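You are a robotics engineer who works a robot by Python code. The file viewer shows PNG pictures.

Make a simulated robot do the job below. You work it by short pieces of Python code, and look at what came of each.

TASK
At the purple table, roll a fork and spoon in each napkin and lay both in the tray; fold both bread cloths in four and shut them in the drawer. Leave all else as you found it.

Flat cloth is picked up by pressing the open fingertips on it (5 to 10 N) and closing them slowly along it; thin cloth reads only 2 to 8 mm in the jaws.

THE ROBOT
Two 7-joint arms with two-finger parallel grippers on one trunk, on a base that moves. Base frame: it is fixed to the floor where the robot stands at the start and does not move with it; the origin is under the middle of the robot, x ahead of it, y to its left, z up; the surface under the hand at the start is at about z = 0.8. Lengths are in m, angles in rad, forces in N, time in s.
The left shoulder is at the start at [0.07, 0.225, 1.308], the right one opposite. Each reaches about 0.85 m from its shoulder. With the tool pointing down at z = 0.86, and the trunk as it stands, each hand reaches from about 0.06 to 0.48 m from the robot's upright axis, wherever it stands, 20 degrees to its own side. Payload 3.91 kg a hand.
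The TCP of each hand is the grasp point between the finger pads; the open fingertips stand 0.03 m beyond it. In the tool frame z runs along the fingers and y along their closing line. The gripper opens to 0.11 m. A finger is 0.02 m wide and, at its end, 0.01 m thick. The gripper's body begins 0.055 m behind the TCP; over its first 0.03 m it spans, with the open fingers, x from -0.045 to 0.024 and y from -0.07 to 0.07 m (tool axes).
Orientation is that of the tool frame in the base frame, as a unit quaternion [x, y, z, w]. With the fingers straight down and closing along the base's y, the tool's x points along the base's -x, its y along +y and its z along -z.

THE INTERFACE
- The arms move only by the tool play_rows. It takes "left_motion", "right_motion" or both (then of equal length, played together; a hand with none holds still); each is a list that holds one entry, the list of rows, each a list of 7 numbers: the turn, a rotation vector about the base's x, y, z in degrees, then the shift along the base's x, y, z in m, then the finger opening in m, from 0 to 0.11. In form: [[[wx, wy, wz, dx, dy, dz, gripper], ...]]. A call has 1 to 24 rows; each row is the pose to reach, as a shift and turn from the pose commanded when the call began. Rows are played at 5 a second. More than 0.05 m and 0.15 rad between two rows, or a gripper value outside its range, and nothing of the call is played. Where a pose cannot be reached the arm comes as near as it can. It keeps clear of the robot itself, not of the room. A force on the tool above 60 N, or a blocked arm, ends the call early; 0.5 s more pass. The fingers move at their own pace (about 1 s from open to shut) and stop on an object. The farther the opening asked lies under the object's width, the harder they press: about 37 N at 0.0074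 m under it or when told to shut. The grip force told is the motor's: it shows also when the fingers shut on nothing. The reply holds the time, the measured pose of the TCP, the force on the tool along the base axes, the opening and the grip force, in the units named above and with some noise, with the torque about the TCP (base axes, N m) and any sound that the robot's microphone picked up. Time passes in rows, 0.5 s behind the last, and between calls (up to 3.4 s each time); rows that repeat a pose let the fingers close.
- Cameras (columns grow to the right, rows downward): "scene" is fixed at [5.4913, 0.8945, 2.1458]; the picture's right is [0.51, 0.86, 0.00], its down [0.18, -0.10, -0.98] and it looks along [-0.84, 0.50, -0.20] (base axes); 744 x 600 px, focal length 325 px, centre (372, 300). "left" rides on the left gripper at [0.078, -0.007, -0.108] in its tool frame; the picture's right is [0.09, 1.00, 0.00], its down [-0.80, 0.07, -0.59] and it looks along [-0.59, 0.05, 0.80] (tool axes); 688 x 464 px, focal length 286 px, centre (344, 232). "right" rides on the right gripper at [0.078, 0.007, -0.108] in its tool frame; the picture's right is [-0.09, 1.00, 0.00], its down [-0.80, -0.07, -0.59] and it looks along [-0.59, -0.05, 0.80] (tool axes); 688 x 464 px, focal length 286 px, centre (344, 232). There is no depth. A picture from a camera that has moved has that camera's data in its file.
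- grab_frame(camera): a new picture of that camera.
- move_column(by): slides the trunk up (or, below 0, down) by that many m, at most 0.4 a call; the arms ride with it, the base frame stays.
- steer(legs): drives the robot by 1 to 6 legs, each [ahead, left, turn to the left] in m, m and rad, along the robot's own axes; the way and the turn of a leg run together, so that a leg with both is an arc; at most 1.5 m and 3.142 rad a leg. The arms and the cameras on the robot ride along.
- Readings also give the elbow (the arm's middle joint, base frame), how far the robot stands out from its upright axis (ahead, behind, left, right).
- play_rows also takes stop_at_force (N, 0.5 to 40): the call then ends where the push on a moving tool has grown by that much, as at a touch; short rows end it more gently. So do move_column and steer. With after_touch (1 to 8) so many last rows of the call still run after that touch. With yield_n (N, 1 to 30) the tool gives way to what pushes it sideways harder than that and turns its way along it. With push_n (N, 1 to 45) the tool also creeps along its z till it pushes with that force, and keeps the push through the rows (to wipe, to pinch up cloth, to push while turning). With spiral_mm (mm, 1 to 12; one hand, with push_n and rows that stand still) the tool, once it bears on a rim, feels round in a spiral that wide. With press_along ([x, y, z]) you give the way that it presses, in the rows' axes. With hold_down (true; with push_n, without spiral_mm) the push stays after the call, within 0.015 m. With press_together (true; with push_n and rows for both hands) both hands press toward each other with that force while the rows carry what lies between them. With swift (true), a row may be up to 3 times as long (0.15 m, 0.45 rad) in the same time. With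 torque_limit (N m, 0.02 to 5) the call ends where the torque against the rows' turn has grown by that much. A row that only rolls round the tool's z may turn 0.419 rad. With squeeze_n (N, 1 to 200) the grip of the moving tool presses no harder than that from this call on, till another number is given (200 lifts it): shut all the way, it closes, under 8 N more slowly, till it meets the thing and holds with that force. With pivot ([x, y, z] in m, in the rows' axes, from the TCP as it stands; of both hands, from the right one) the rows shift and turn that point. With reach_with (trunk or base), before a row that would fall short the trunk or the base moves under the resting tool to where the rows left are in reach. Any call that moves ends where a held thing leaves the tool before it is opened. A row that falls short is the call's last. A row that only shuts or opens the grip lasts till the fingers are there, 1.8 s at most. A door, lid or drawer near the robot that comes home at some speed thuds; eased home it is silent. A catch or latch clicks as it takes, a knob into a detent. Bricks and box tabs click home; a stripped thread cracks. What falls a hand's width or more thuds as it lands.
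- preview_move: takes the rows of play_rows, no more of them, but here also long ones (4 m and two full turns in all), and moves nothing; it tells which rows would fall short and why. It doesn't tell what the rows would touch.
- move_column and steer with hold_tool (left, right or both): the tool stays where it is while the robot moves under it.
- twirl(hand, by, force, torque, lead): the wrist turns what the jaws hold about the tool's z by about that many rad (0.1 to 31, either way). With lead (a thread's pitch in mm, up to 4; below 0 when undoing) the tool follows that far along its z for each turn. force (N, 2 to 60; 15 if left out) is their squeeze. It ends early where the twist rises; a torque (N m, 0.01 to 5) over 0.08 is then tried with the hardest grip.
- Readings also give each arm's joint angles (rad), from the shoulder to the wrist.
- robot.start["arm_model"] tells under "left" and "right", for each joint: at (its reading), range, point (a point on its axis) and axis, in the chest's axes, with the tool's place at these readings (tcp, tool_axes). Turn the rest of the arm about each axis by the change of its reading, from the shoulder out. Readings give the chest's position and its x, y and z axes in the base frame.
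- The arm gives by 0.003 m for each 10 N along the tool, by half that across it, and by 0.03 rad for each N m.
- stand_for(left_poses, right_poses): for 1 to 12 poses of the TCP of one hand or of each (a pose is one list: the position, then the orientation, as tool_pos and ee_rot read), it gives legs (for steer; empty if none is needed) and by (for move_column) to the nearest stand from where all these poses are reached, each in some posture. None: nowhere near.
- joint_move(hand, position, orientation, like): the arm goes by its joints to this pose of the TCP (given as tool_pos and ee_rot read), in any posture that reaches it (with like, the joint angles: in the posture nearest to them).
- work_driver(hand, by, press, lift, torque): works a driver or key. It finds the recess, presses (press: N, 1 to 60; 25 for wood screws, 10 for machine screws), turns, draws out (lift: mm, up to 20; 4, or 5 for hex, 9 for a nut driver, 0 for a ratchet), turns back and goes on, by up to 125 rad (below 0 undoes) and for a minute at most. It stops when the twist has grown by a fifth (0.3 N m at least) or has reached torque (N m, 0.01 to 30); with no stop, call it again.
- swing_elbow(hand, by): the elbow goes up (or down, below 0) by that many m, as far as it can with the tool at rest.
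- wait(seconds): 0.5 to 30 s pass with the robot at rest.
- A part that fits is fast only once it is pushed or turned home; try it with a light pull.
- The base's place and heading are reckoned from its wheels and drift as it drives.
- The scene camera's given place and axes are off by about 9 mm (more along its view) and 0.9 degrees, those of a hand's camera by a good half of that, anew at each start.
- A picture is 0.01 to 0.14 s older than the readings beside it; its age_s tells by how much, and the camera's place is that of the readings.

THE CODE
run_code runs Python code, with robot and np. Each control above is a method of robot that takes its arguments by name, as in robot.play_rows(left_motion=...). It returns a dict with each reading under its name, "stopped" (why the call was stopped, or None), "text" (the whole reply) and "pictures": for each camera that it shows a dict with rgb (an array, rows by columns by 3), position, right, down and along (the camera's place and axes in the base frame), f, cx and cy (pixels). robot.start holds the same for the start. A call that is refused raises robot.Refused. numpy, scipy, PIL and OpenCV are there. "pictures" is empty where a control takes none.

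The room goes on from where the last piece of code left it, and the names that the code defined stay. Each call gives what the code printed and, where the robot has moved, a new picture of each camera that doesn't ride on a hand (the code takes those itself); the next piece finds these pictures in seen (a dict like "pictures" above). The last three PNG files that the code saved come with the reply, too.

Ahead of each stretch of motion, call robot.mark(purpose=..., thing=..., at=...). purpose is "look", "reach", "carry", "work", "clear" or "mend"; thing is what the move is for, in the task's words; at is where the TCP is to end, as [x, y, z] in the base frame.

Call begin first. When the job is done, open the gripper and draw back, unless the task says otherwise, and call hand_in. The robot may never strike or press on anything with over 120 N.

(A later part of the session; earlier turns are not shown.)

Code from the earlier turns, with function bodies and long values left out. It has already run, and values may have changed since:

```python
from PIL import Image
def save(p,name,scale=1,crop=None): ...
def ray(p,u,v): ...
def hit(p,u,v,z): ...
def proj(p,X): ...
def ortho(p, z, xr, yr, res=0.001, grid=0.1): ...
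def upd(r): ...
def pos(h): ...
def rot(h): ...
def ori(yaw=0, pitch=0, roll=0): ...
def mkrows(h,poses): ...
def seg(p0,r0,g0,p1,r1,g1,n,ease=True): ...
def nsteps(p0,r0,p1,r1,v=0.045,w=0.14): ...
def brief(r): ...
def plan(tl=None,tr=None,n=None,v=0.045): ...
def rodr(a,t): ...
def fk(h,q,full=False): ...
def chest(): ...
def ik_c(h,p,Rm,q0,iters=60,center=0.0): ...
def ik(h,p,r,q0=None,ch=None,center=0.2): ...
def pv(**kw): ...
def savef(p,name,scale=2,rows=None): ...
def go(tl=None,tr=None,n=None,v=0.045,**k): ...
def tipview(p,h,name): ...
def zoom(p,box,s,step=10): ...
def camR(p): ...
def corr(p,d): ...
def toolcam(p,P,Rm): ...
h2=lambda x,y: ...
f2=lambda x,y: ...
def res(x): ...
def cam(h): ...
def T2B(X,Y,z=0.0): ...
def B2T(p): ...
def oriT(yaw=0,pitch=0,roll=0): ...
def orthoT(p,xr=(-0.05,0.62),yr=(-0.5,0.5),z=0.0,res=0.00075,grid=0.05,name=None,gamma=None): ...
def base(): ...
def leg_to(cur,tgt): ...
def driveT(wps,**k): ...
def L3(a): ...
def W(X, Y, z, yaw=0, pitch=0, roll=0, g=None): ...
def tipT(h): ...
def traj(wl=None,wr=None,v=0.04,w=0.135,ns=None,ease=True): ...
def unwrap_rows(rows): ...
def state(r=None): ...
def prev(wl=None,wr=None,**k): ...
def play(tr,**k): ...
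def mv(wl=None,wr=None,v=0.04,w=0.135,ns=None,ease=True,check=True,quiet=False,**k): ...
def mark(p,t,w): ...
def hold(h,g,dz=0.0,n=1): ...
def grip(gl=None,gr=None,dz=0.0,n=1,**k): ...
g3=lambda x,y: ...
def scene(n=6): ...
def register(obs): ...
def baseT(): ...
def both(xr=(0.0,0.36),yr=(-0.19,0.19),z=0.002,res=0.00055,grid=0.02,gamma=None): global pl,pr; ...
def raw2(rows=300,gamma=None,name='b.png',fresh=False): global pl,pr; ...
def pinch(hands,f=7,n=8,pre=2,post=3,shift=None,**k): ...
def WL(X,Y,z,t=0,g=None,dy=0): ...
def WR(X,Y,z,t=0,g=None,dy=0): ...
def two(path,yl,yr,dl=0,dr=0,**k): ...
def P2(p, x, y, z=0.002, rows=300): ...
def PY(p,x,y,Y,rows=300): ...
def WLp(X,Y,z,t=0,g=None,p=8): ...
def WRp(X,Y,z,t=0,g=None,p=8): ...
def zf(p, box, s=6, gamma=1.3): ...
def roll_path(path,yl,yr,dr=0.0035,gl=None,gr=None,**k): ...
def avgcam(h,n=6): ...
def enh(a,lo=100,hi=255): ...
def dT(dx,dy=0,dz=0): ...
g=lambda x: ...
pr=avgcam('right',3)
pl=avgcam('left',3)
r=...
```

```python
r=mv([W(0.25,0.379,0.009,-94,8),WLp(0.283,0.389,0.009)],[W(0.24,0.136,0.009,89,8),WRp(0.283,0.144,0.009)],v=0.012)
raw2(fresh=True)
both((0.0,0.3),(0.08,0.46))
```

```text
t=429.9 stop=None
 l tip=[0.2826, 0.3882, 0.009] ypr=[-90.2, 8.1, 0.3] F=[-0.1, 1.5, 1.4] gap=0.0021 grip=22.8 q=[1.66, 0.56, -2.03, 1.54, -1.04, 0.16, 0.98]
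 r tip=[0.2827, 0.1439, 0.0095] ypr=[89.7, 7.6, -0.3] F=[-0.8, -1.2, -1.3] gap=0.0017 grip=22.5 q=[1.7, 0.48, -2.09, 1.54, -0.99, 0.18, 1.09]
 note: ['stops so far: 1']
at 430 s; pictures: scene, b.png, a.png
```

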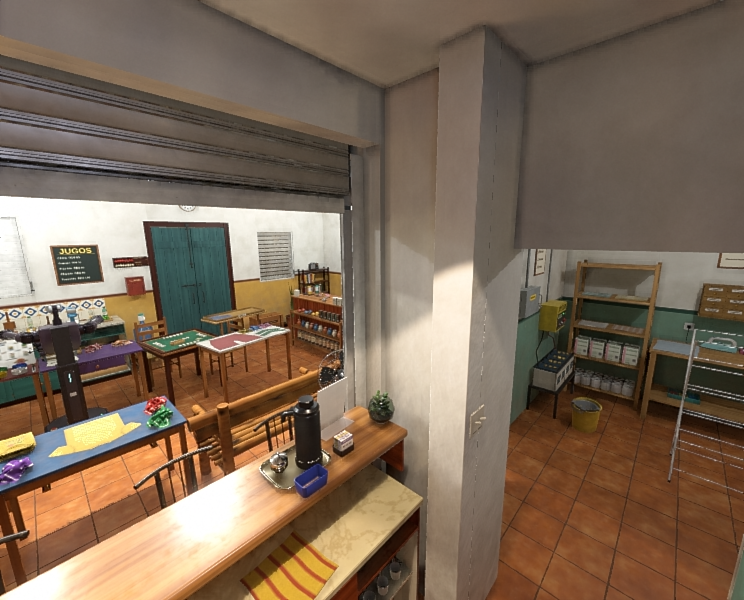

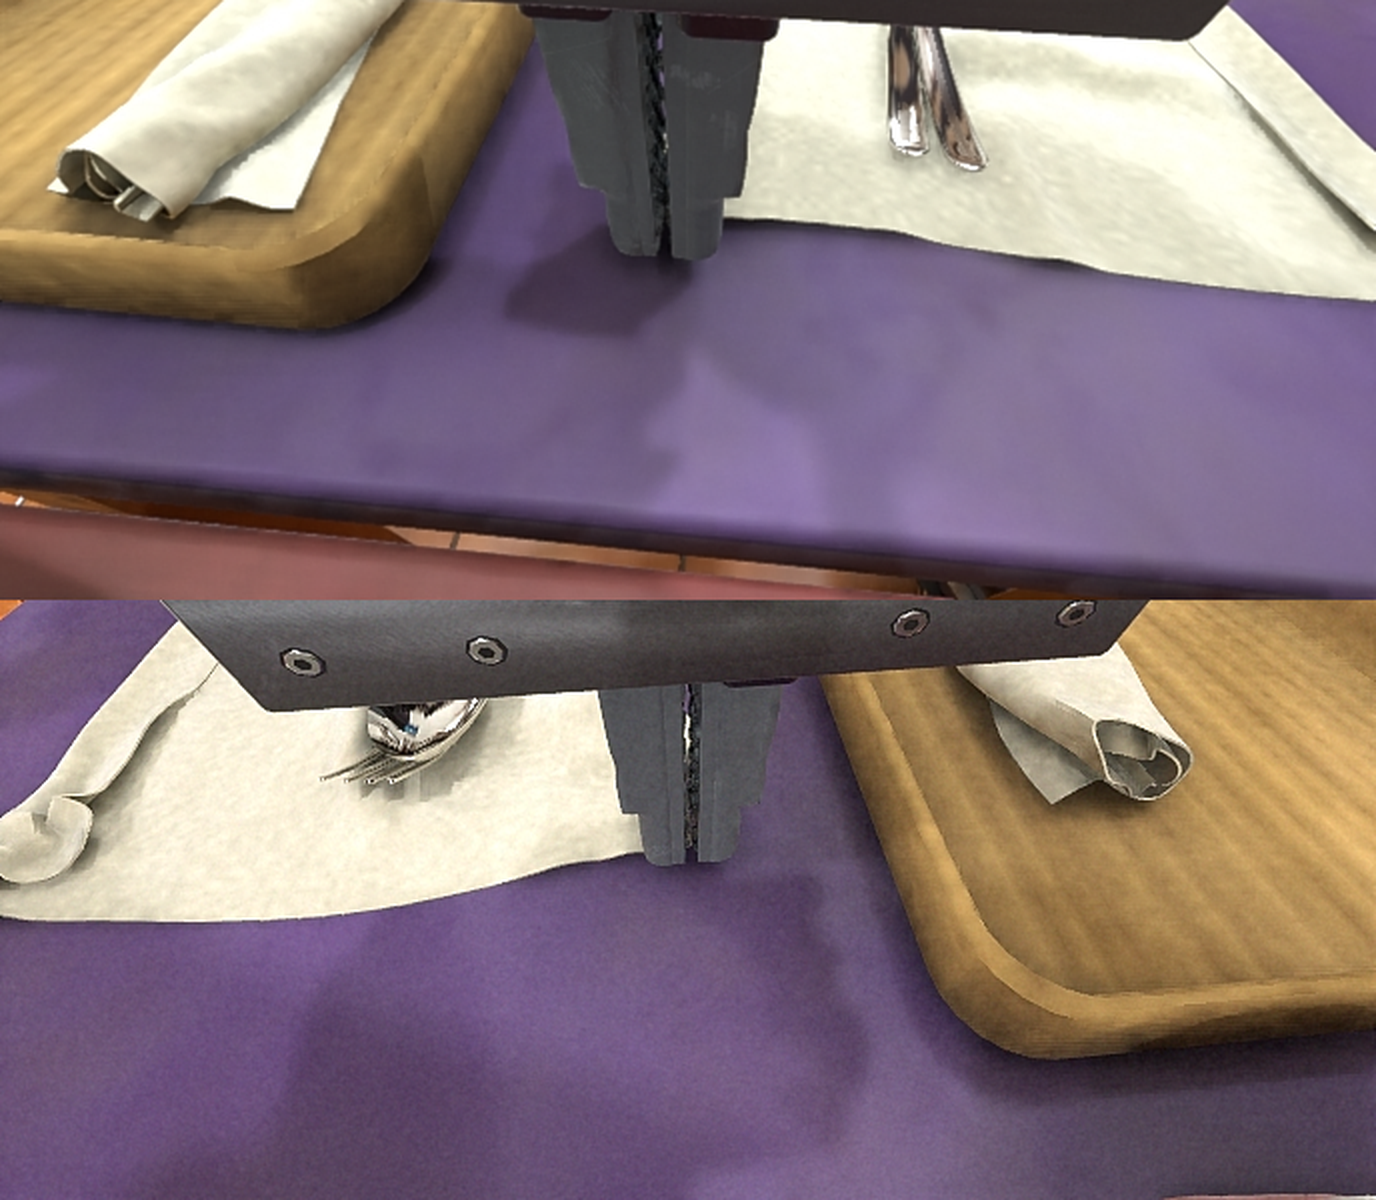

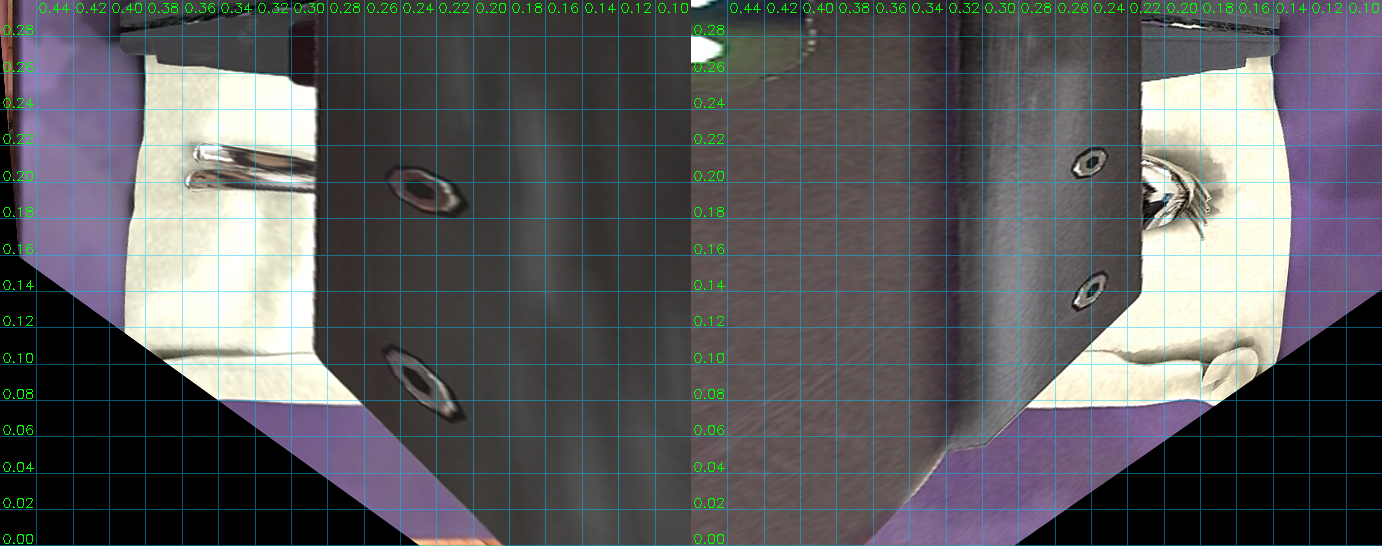

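```python
mark('work','napkin: fold the hem over fork and spoon',WLp(0.178,0.388,0.016,34))
r=mv([WLp(0.275,0.388,0.033,3),WLp(0.25,0.388,0.056,10),WLp(0.215,0.388,0.06,18),WLp(0.188,0.388,0.04,28),WLp(0.178,0.388,0.016,34)],[WRp(0.274,0.144,0.033,3),WRp(0.247,0.144,0.057,10),WRp(0.21,0.144,0.062,18),WRp(0.182,0.145,0.042,28),WRp(0.172,0.146,0.018,34)],v=0.013)
raw2(fresh=True)
```

```text
t=433.3 stop=None
 l tip=[0.1778, 0.388, 0.0171] ypr=[-94.2, 6.8, 34.2] F=[-0.8, -0.3, -0.6] gap=0.0021 grip=22.3 q=[1.59, 0.94, -2.21, 2.31, -0.59, -0.87, 0.92]
 r tip=[0.1717, 0.146, 0.0179] ypr=[94.7, 6.9, -33.9] F=[-1.3, 1.5, 1.3] gap=0.0017 grip=22.3 q=[1.64, 0.74, -2.22, 2.3, -0.72, -0.89, 1.2]
 note: ['stops so far: 1']
at 433 s; pictures: scene, b.png
```

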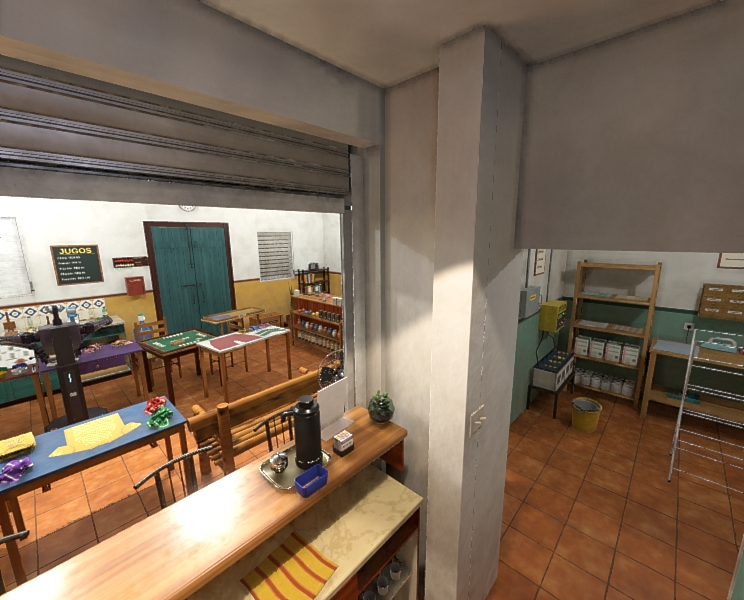

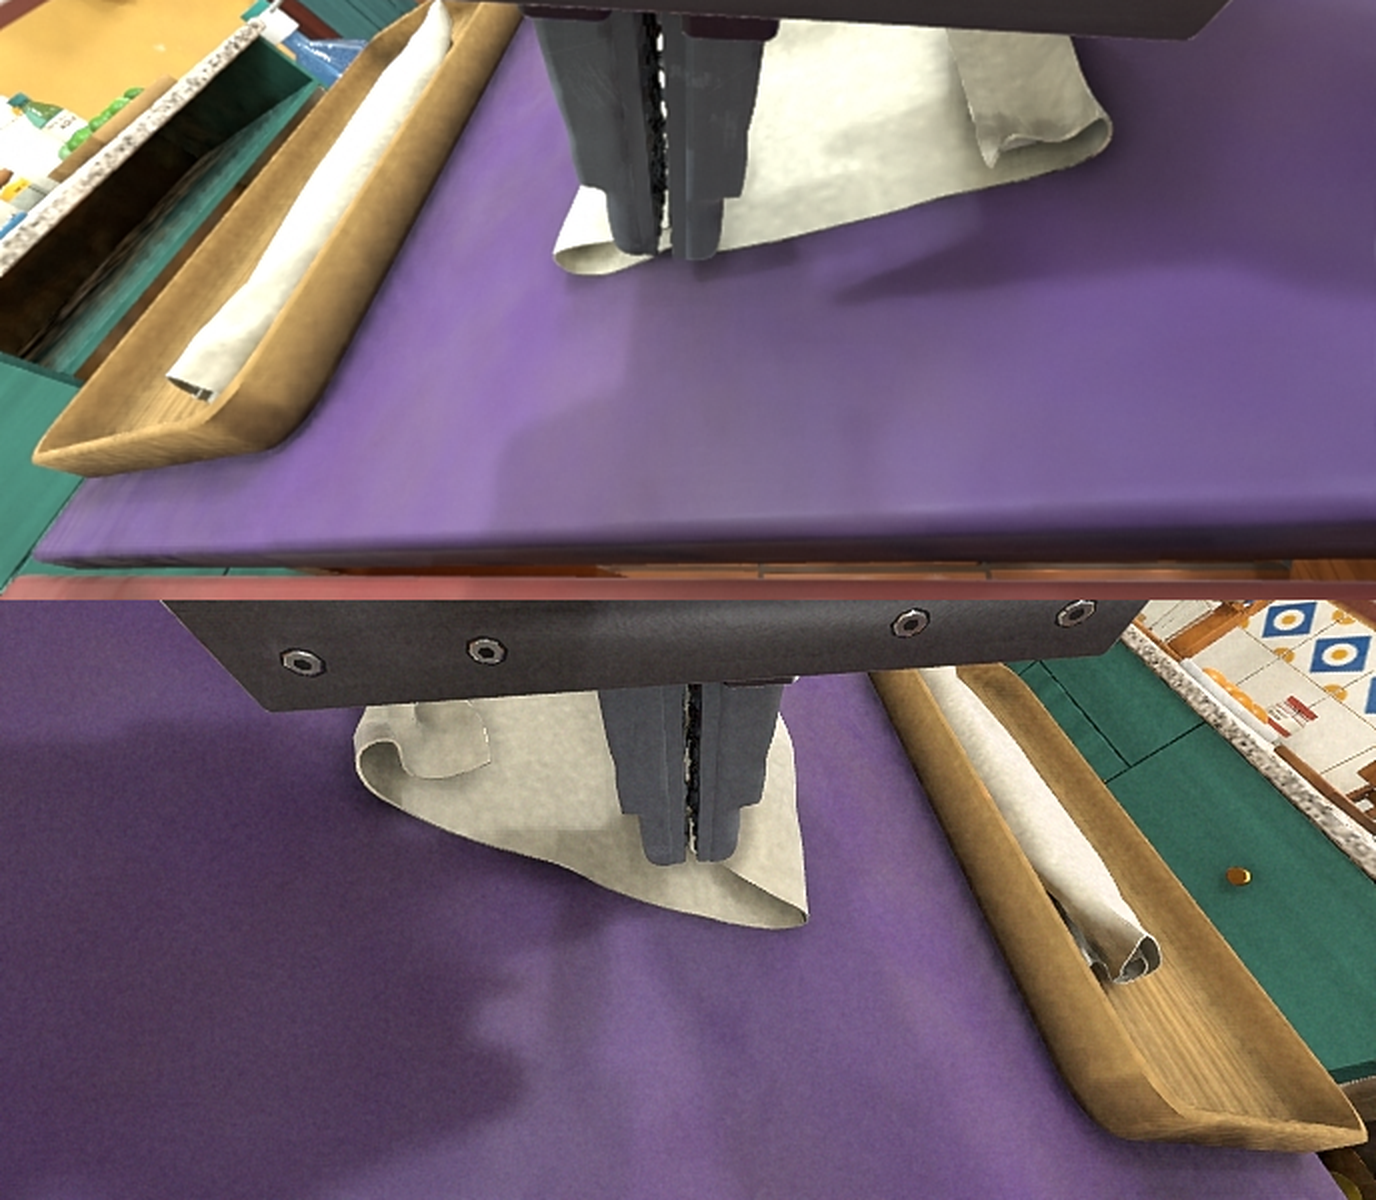

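```python
wl=WLp(0.093,0.379,0.05,0,0.03); wr=WRp(0.093,0.152,0.05,0,0.03)
mark('reach','napkin tail hem',wl)
r=mv([WLp(0.178,0.388,0.017,34,0.014),WLp(0.168,0.388,0.031,28,0.02),WLp(0.142,0.385,0.048,10,0.026),wl],[WRp(0.172,0.146,0.018,34,0.014),WRp(0.162,0.146,0.032,28,0.02),WRp(0.138,0.148,0.048,10,0.026),wr],v=0.025,ns=[3,None,None,None],ease=False)
pr=avgcam('right',3); pl=avgcam('left',3)
raw2()
Image.fromarray(np.hstack([orthoT(p,(0.04,0.28),(0.08,0.46),0.002,0.00055,0.02) for p in (pl,pr)])).save('a.png')
```

```text
t=435.6 stop=None
 l tip=[0.0933, 0.3795, 0.0501] ypr=[-89.8, 8.1, 0.3] F=[-2.3, 1.2, 0.1] gap=0.0304 grip=0.1 q=[1.7, 0.86, -1.96, 2.3, -1.16, -0.11, 1.4]
 r tip=[0.0933, 0.1524, 0.0501] ypr=[90.1, 8.1, -0.3] F=[-2.8, -0.7, 0.6] gap=0.0304 grip=0.1 q=[1.74, 0.73, -1.98, 2.28, -1.12, -0.1, 1.5]
 note: ['stops so far: 1']
at 436 s; pictures: scene, b.png, a.png
```

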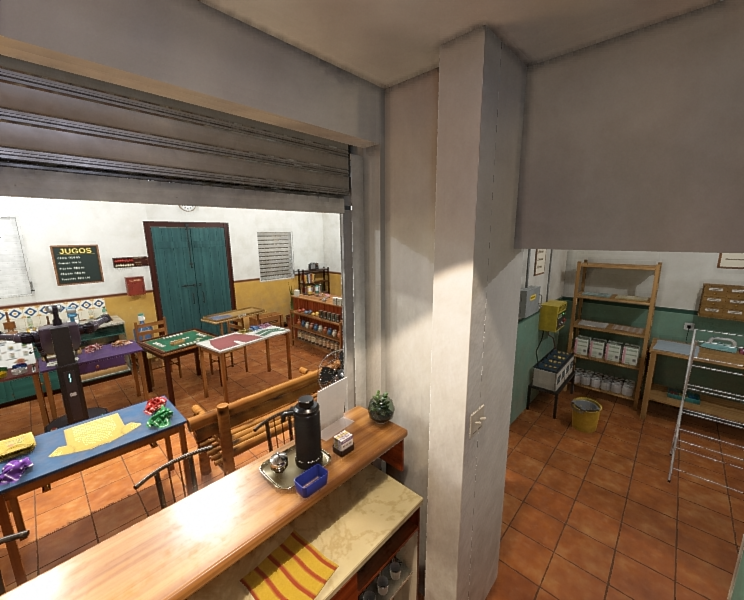

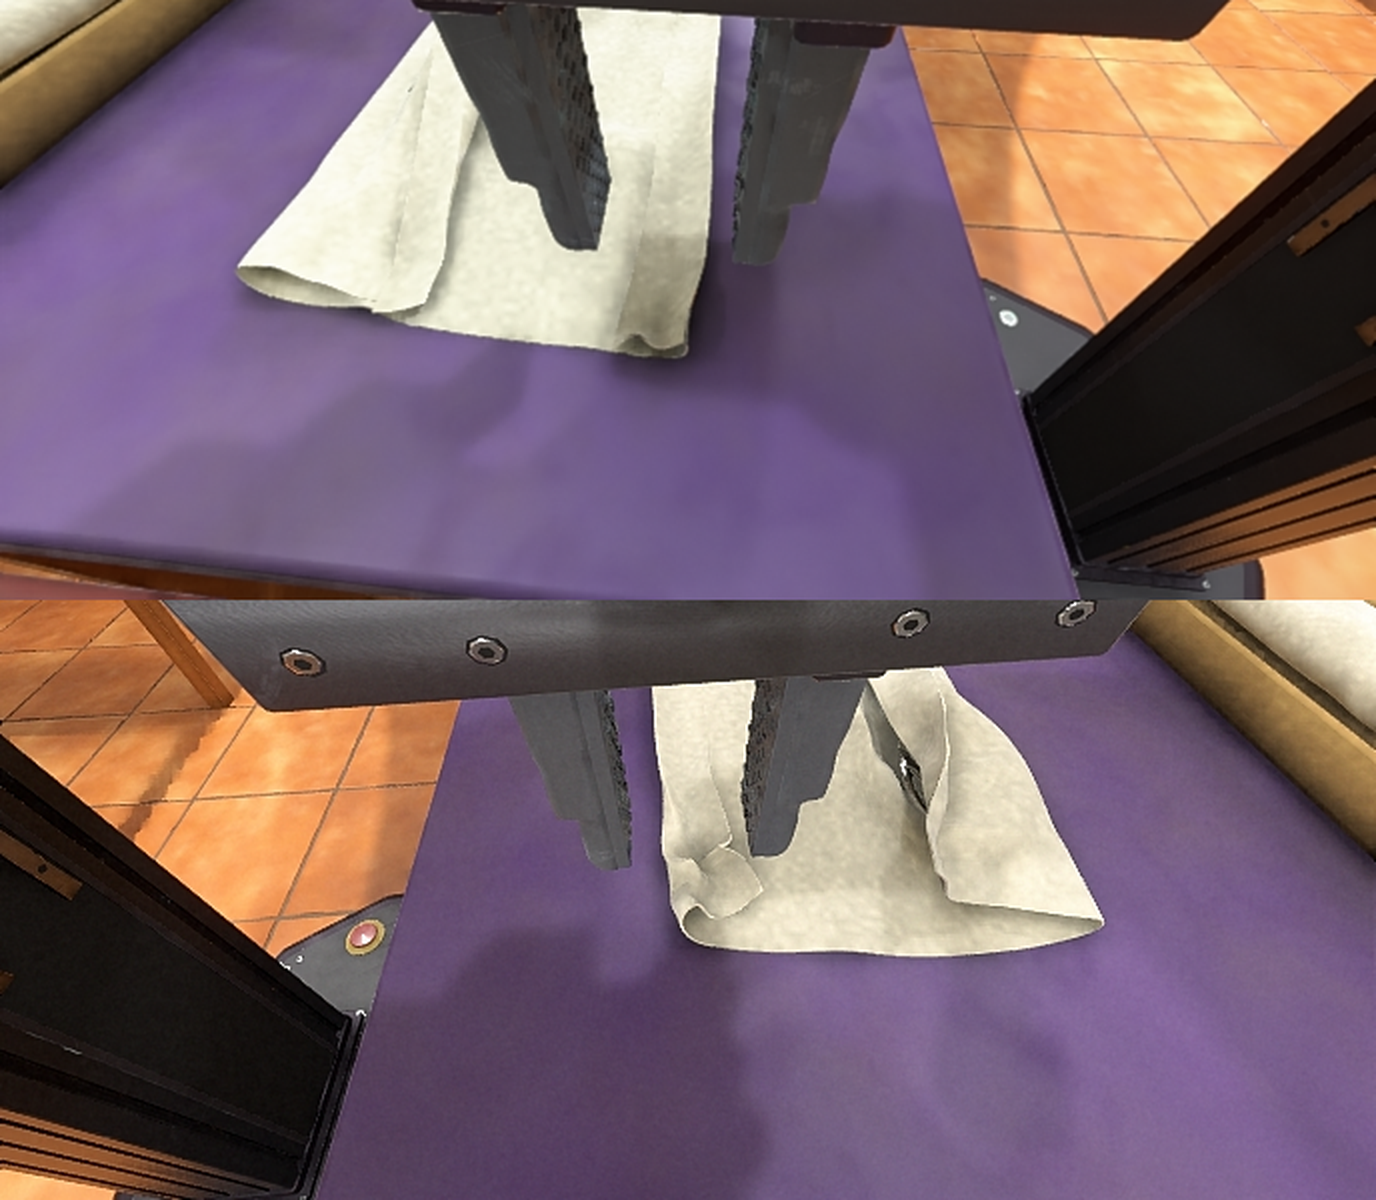

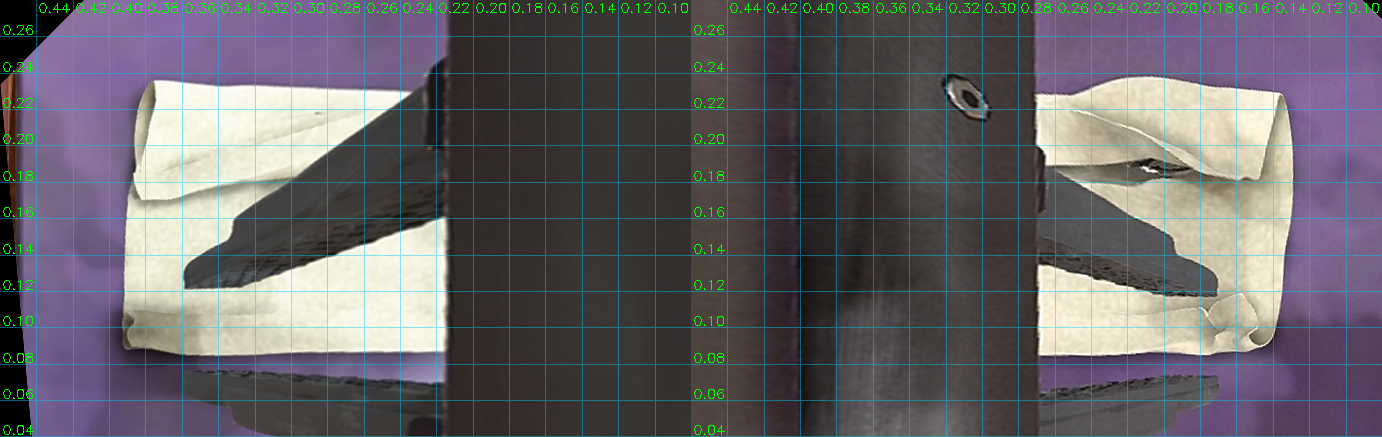

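```python
r=mv([WLp(0.099,0.377,0.025,0,0.034,p=4),WLp(0.099,0.377,0.004,0,0.034,p=4)],[WRp(0.102,0.157,0.03,0,0.038,p=4),WRp(0.102,0.157,0.0055,0,0.038,p=4)],v=0.018)
raw2(fresh=True,name='a.png')
r=mv([WLp(0.091,0.377,0.004,0,0.0,p=4)]*2,[WRp(0.096,0.157,0.0055,0,0.0,p=4)]*2,ns=[6,3],ease=False)
raw2(fresh=True)
```

```text
t=436.8 stop=None
 l tip=[0.0983, 0.3772, 0.0031] ypr=[-90.2, 3.9, -0.1] F=[-2.2, 1.5, 1.8] gap=0.0334 grip=0.0 q=[1.62, 0.72, -2.03, 2.18, -1.13, -0.2, 1.39]
 r tip=[0.1014, 0.1564, 0.0044] ypr=[90.1, 3.9, 0.2] F=[0.9, -0.3, 0.9] gap=0.0374 grip=0.0 q=[1.65, 0.59, -2.05, 2.15, -1.09, -0.17, 1.49]
 note: ['stops so far: 1']
t=440.2 stop=None
 l tip=[0.0919, 0.3766, 0.0057] ypr=[-90.2, 4.1, -0.1] F=[-3.0, 1.3, 4.6] gap=0.0023 grip=23.2 q=[1.62, 0.73, -2.02, 2.2, -1.13, -0.21, 1.4]
 r tip=[0.096, 0.1575, 0.0065] ypr=[90.0, 3.9, 0.2] F=[-3.0, -1.0, -0.1] gap=0.0023 grip=23.1 q=[1.65, 0.59, -2.05, 2.16, -1.1, -0.18, 1.51]
 note: ['stops so far: 1']
at 440 s; pictures: scene, a.png, b.png
```

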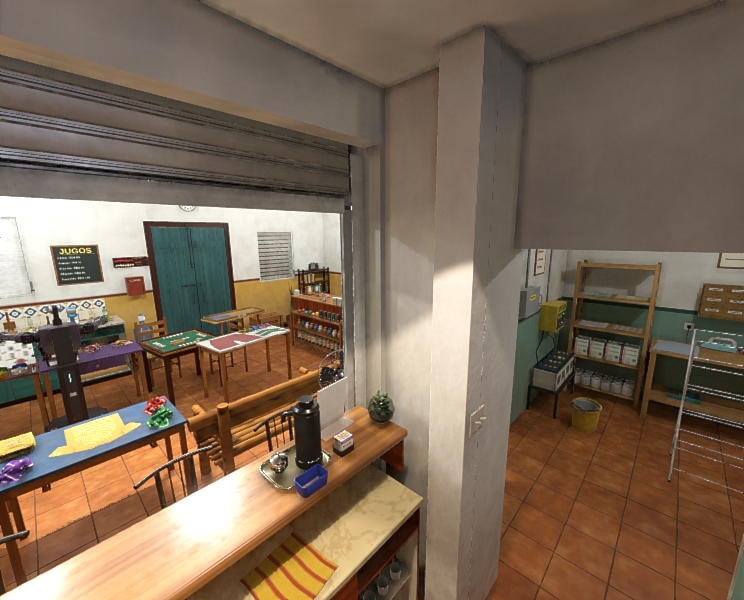

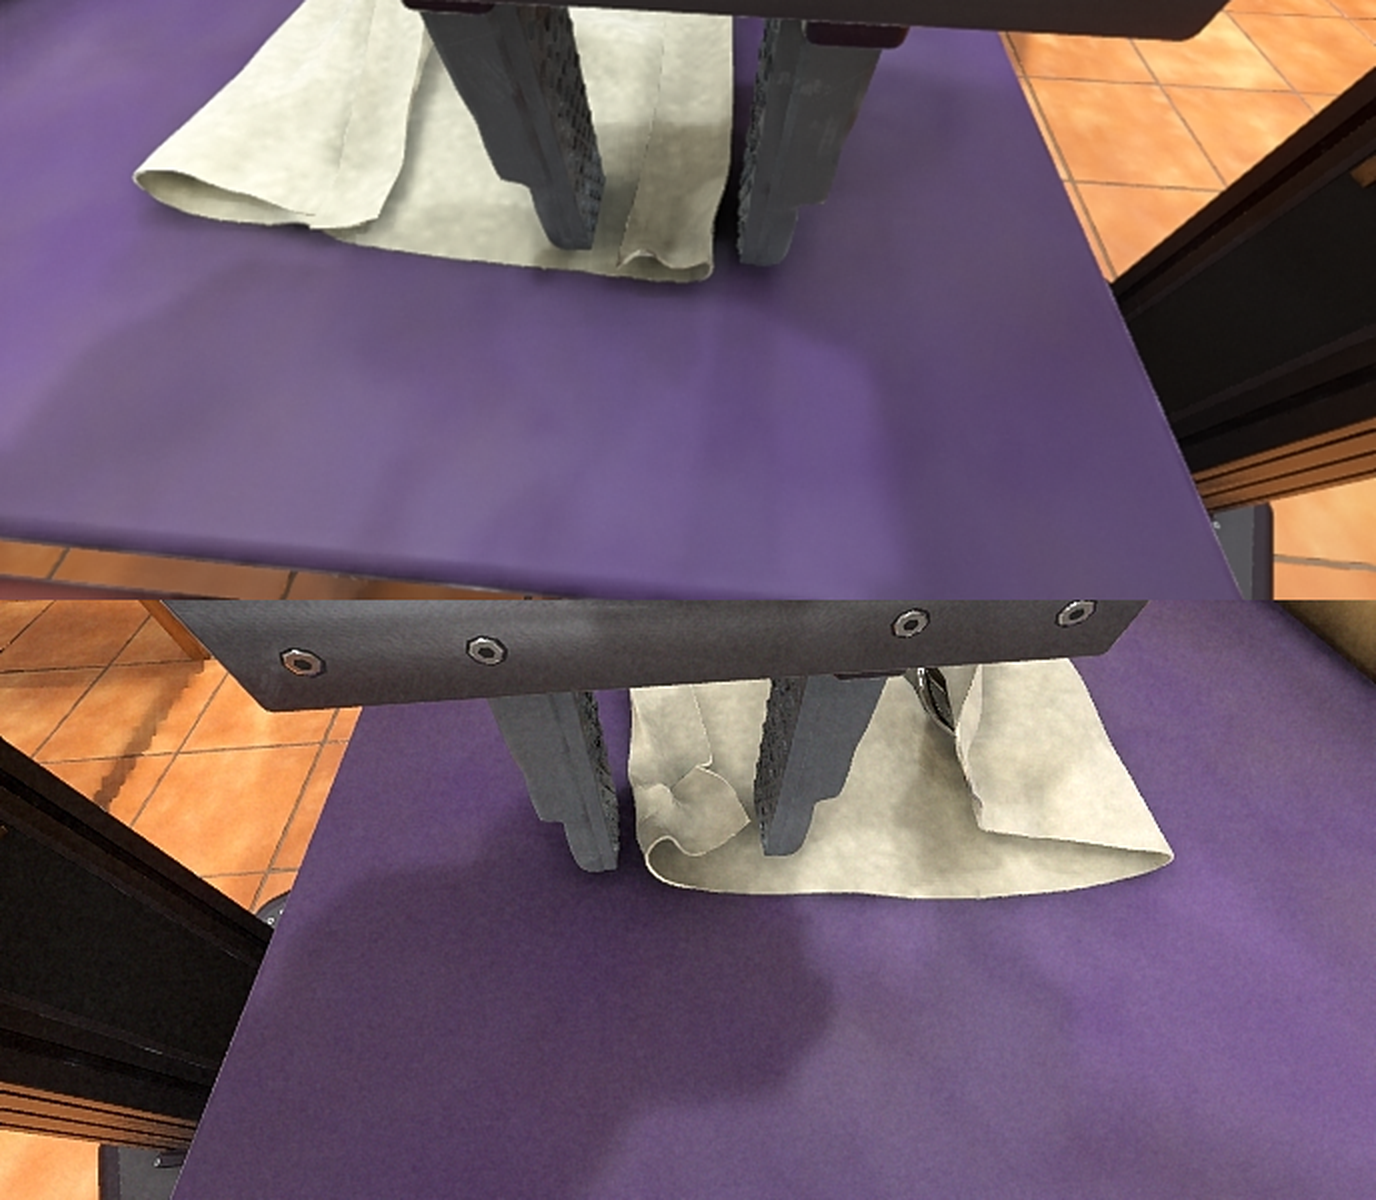

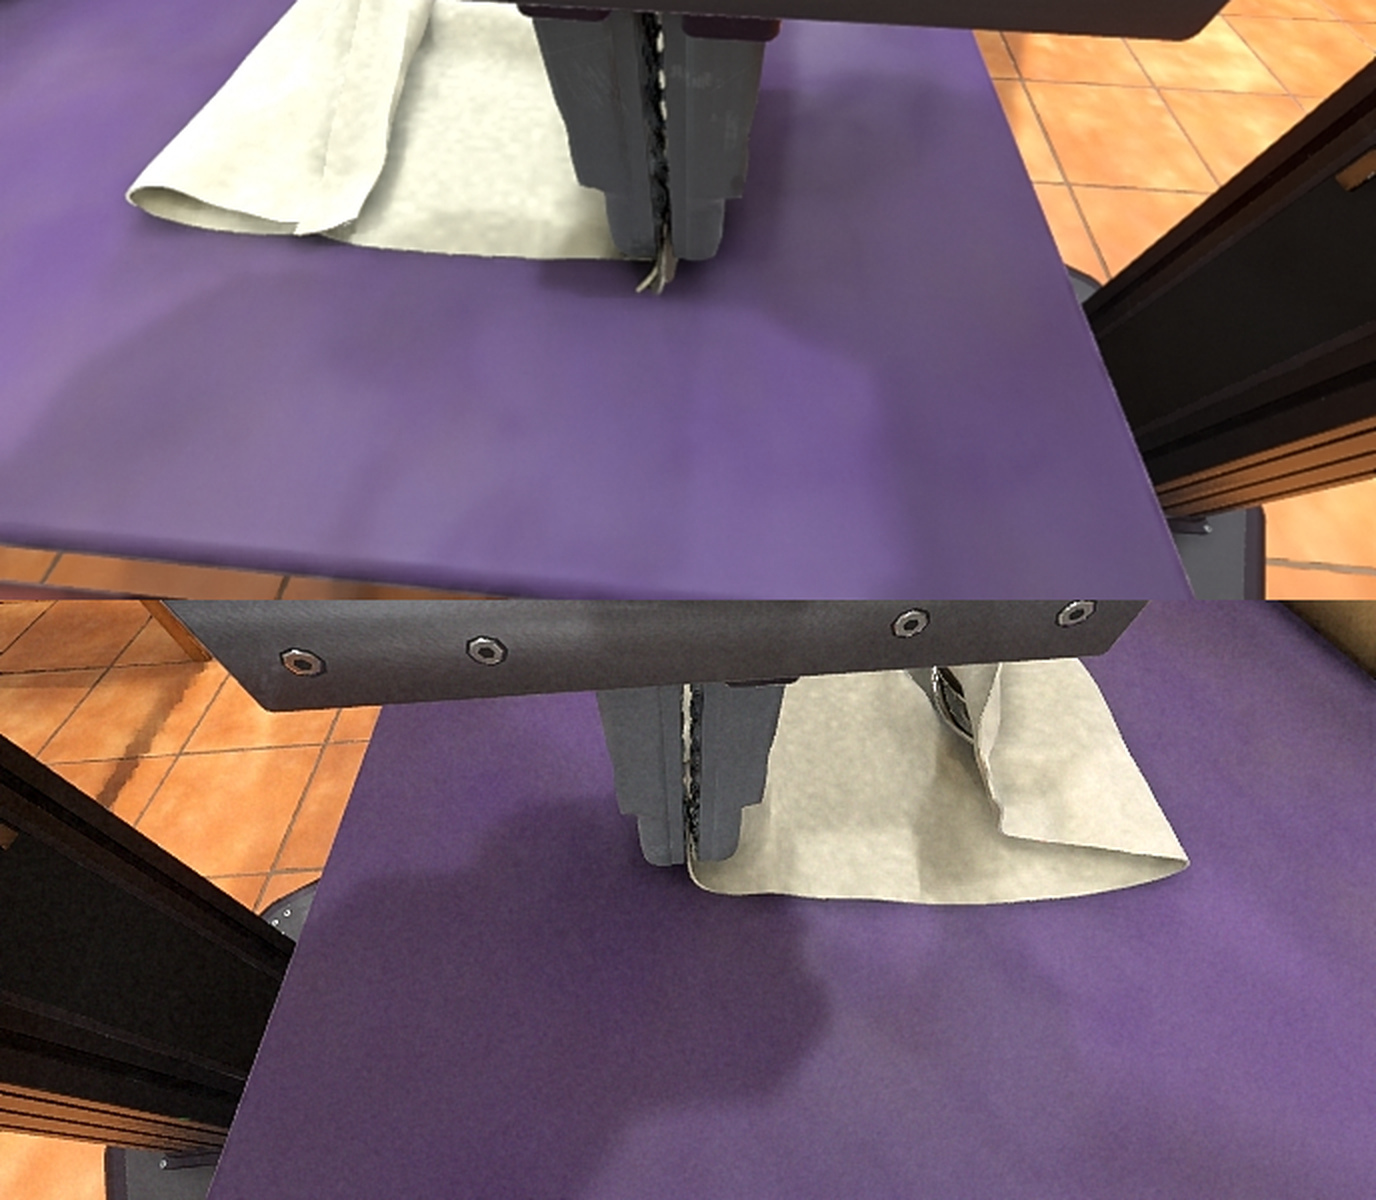

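```python
mark('work','napkin: wind the tail over the bundle',WLp(0.275,0.378,0.012,-18))
r=mv([WLp(0.099,0.378,0.036,0,0.0,p=5),WLp(0.126,0.379,0.075,-2,p=6),WLp(0.16,0.38,0.098,-5),WLp(0.193,0.38,0.108,-8)],[WRp(0.103,0.156,0.035,0,0.0,p=5),WRp(0.128,0.155,0.07,-2,p=6),WRp(0.157,0.154,0.089,-5),WRp(0.186,0.154,0.097,-8)],v=0.015)
raw2(fresh=True)
Image.fromarray(np.hstack([zf(pl,(460,200,760,460),5),zf(pr,(620,200,920,460),5)])).save('a.png')
```

```text
t=443.1 stop=None
 l tip=[0.1921, 0.3795, 0.1067] ypr=[-89.0, 8.0, -7.8] F=[-1.6, 2.0, -0.1] gap=0.0023 grip=22.9 q=[1.86, 0.69, -1.95, 1.88, -1.24, 0.33, 1.19]
 r tip=[0.1865, 0.1547, 0.0967] ypr=[89.1, 7.9, 7.7] F=[0.7, -1.8, -1.2] gap=0.0023 grip=22.6 q=[1.82, 0.62, -1.92, 1.88, -1.22, 0.3, 1.28]
 note: ['stops so far: 1']
at 443 s; pictures: scene, b.png, a.png
```

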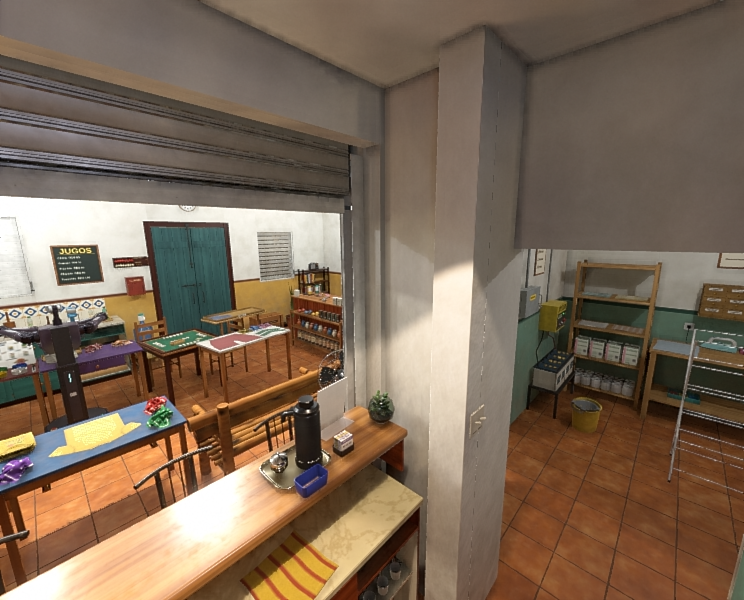

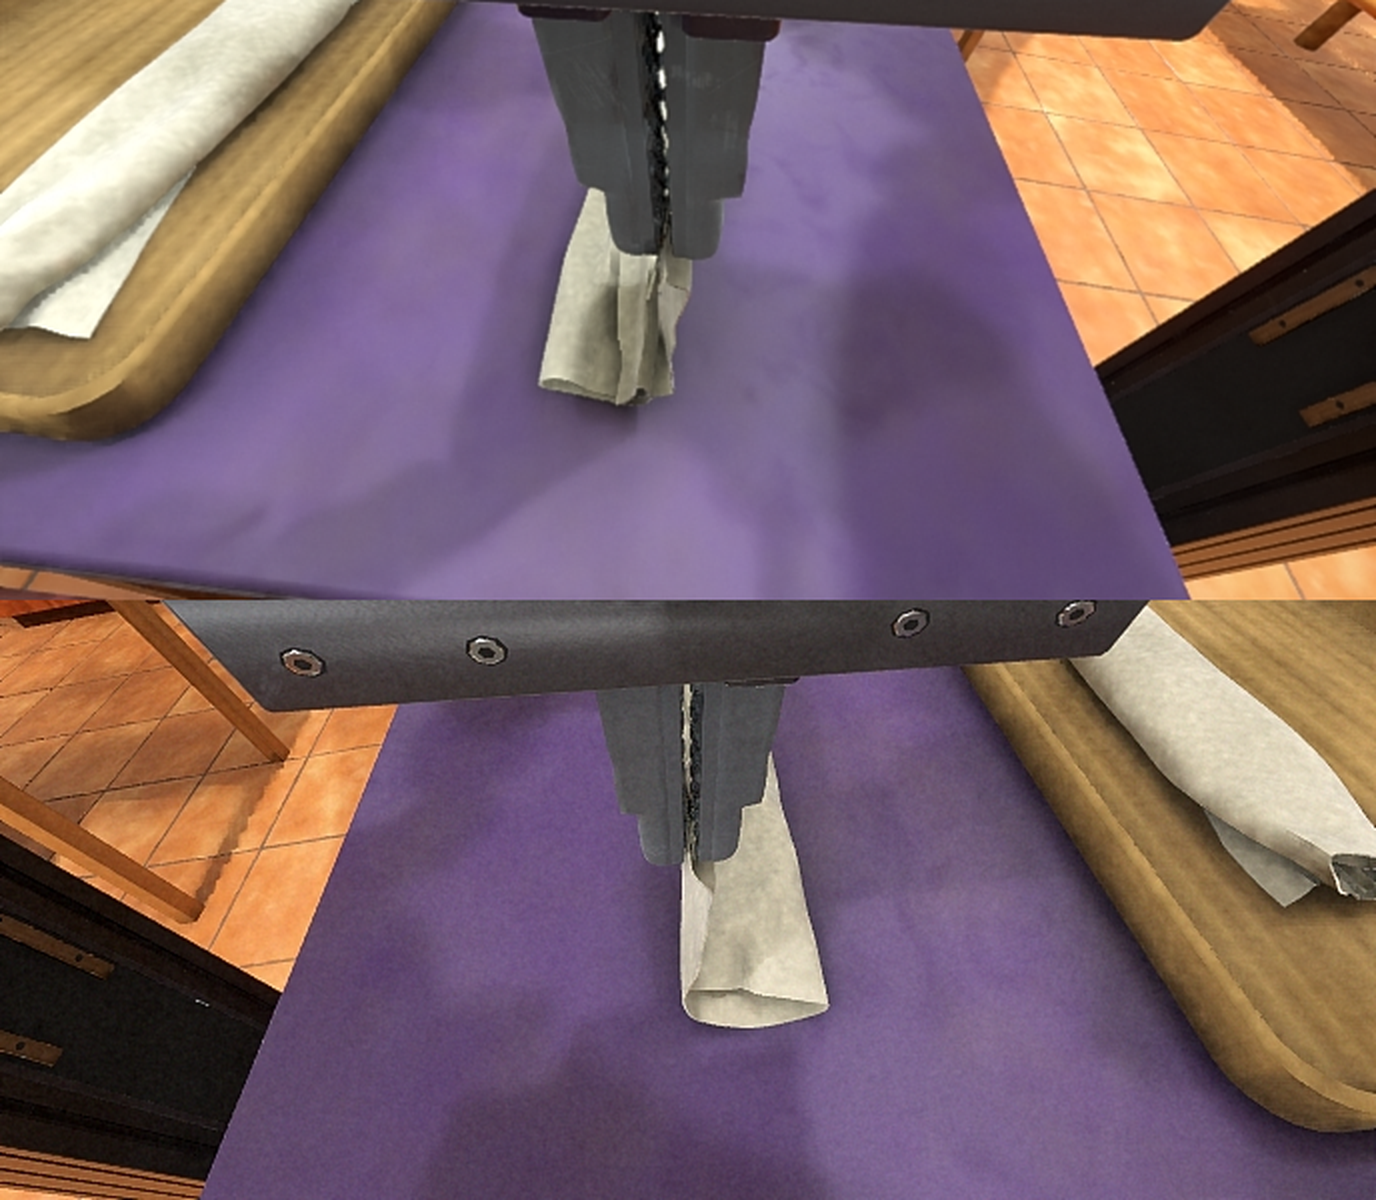

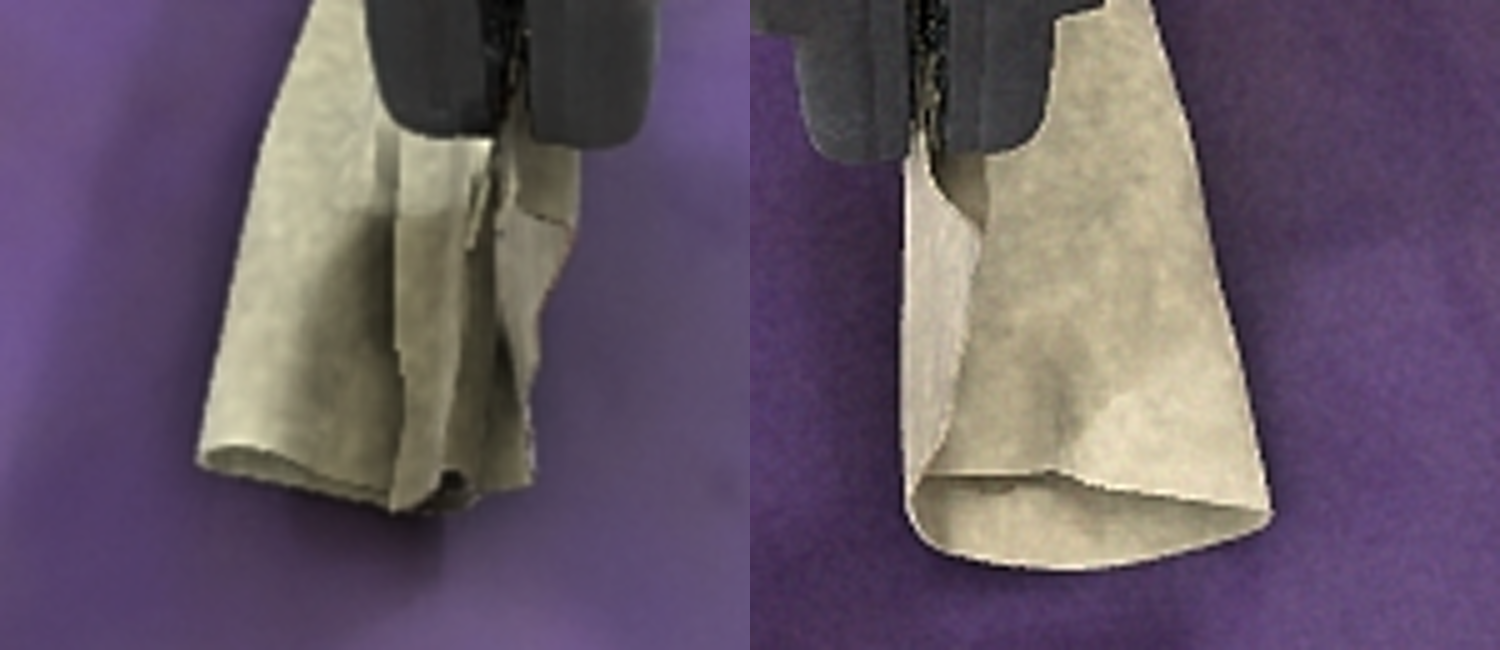

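```python
r=mv([WLp(0.2,0.38,0.111,-10),WLp(0.238,0.38,0.095,-14),WLp(0.27,0.38,0.057,-18),WLp(0.282,0.38,0.028,-18),WLp(0.279,0.38,0.012,-18)],[WRp(0.192,0.154,0.103,-10),WRp(0.224,0.154,0.089,-14),WRp(0.253,0.154,0.055,-18),WRp(0.263,0.154,0.028,-18),WRp(0.259,0.154,0.012,-18)],v=0.015)
raw2(fresh=True)
```

```text
t=446.1 stop=None
 l tip=[0.2797, 0.3791, 0.0117] ypr=[-87.3, 7.4, -18.4] F=[-1.8, 4.9, 1.9] gap=0.0023 grip=23.8 q=[1.66, 0.28, -2.17, 1.12, -1.18, 0.64, 0.86]
 r tip=[0.2589, 0.1535, 0.0114] ypr=[87.3, 7.8, 18.1] F=[-0.2, -2.9, -1.7] gap=0.0023 grip=22.6 q=[1.62, 0.32, -2.06, 1.23, -1.21, 0.53, 0.95]
 note: ['stops so far: 1']
at 446 s; pictures: scene, b.png
```

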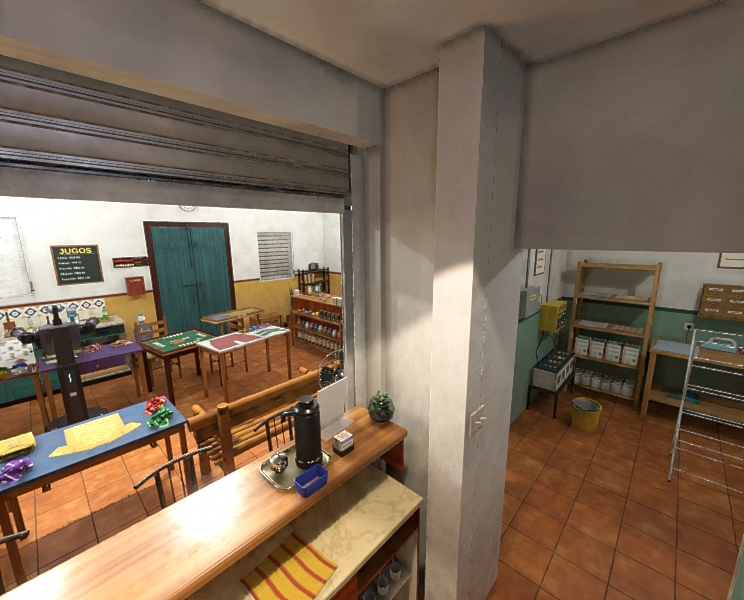

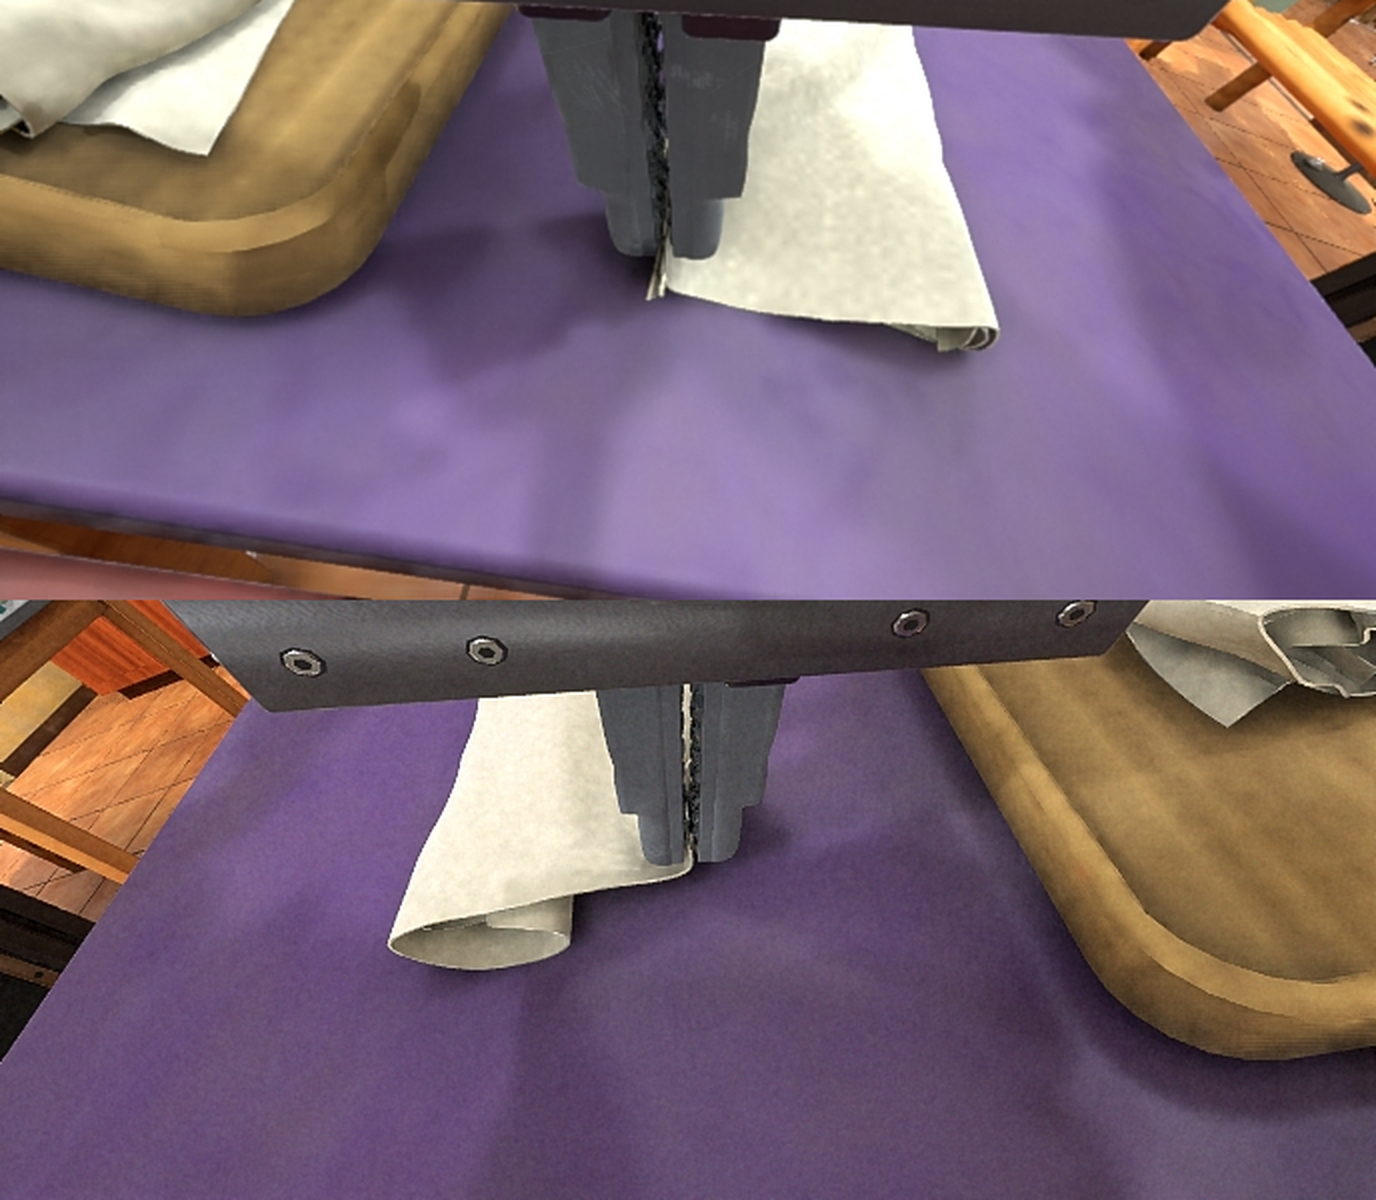

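```python
wl=WLp(0.208,0.38,0.05,0,0.056); wr=WRp(0.203,0.146,0.05,0,0.062)
mark('reach','napkin roll: its two ends',wl)
r=mv([WLp(0.282,0.379,0.012,-18,0.014),WLp(0.292,0.379,0.03,-14,0.02),WLp(0.27,0.38,0.052,-8,0.04),wl],[WRp(0.262,0.154,0.012,-18,0.014),WRp(0.273,0.154,0.03,-14,0.02),WRp(0.253,0.151,0.052,-8,0.04),wr],v=0.025,ns=[3,None,None,3],ease=False)
raw2(fresh=True)
both((0.12,0.34),(0.08,0.46))
```

```text
t=449.2 stop=None
 l tip=[0.2071, 0.3811, 0.05] ypr=[-90.1, 8.1, 0.1] F=[-0.4, 0.6, 0.4] gap=0.0562 grip=0.0 q=[1.78, 0.7, -2.03, 1.9, -1.08, 0.1, 1.18]
 r tip=[0.2024, 0.1459, 0.0507] ypr=[89.7, 7.9, 0.2] F=[-2.1, 0.3, -0.6] gap=0.0617 grip=0.1 q=[1.74, 0.65, -1.98, 1.91, -1.1, 0.08, 1.25]
 note: ['stops so far: 1']
at 449 s; pictures: scene, b.png, a.png
```

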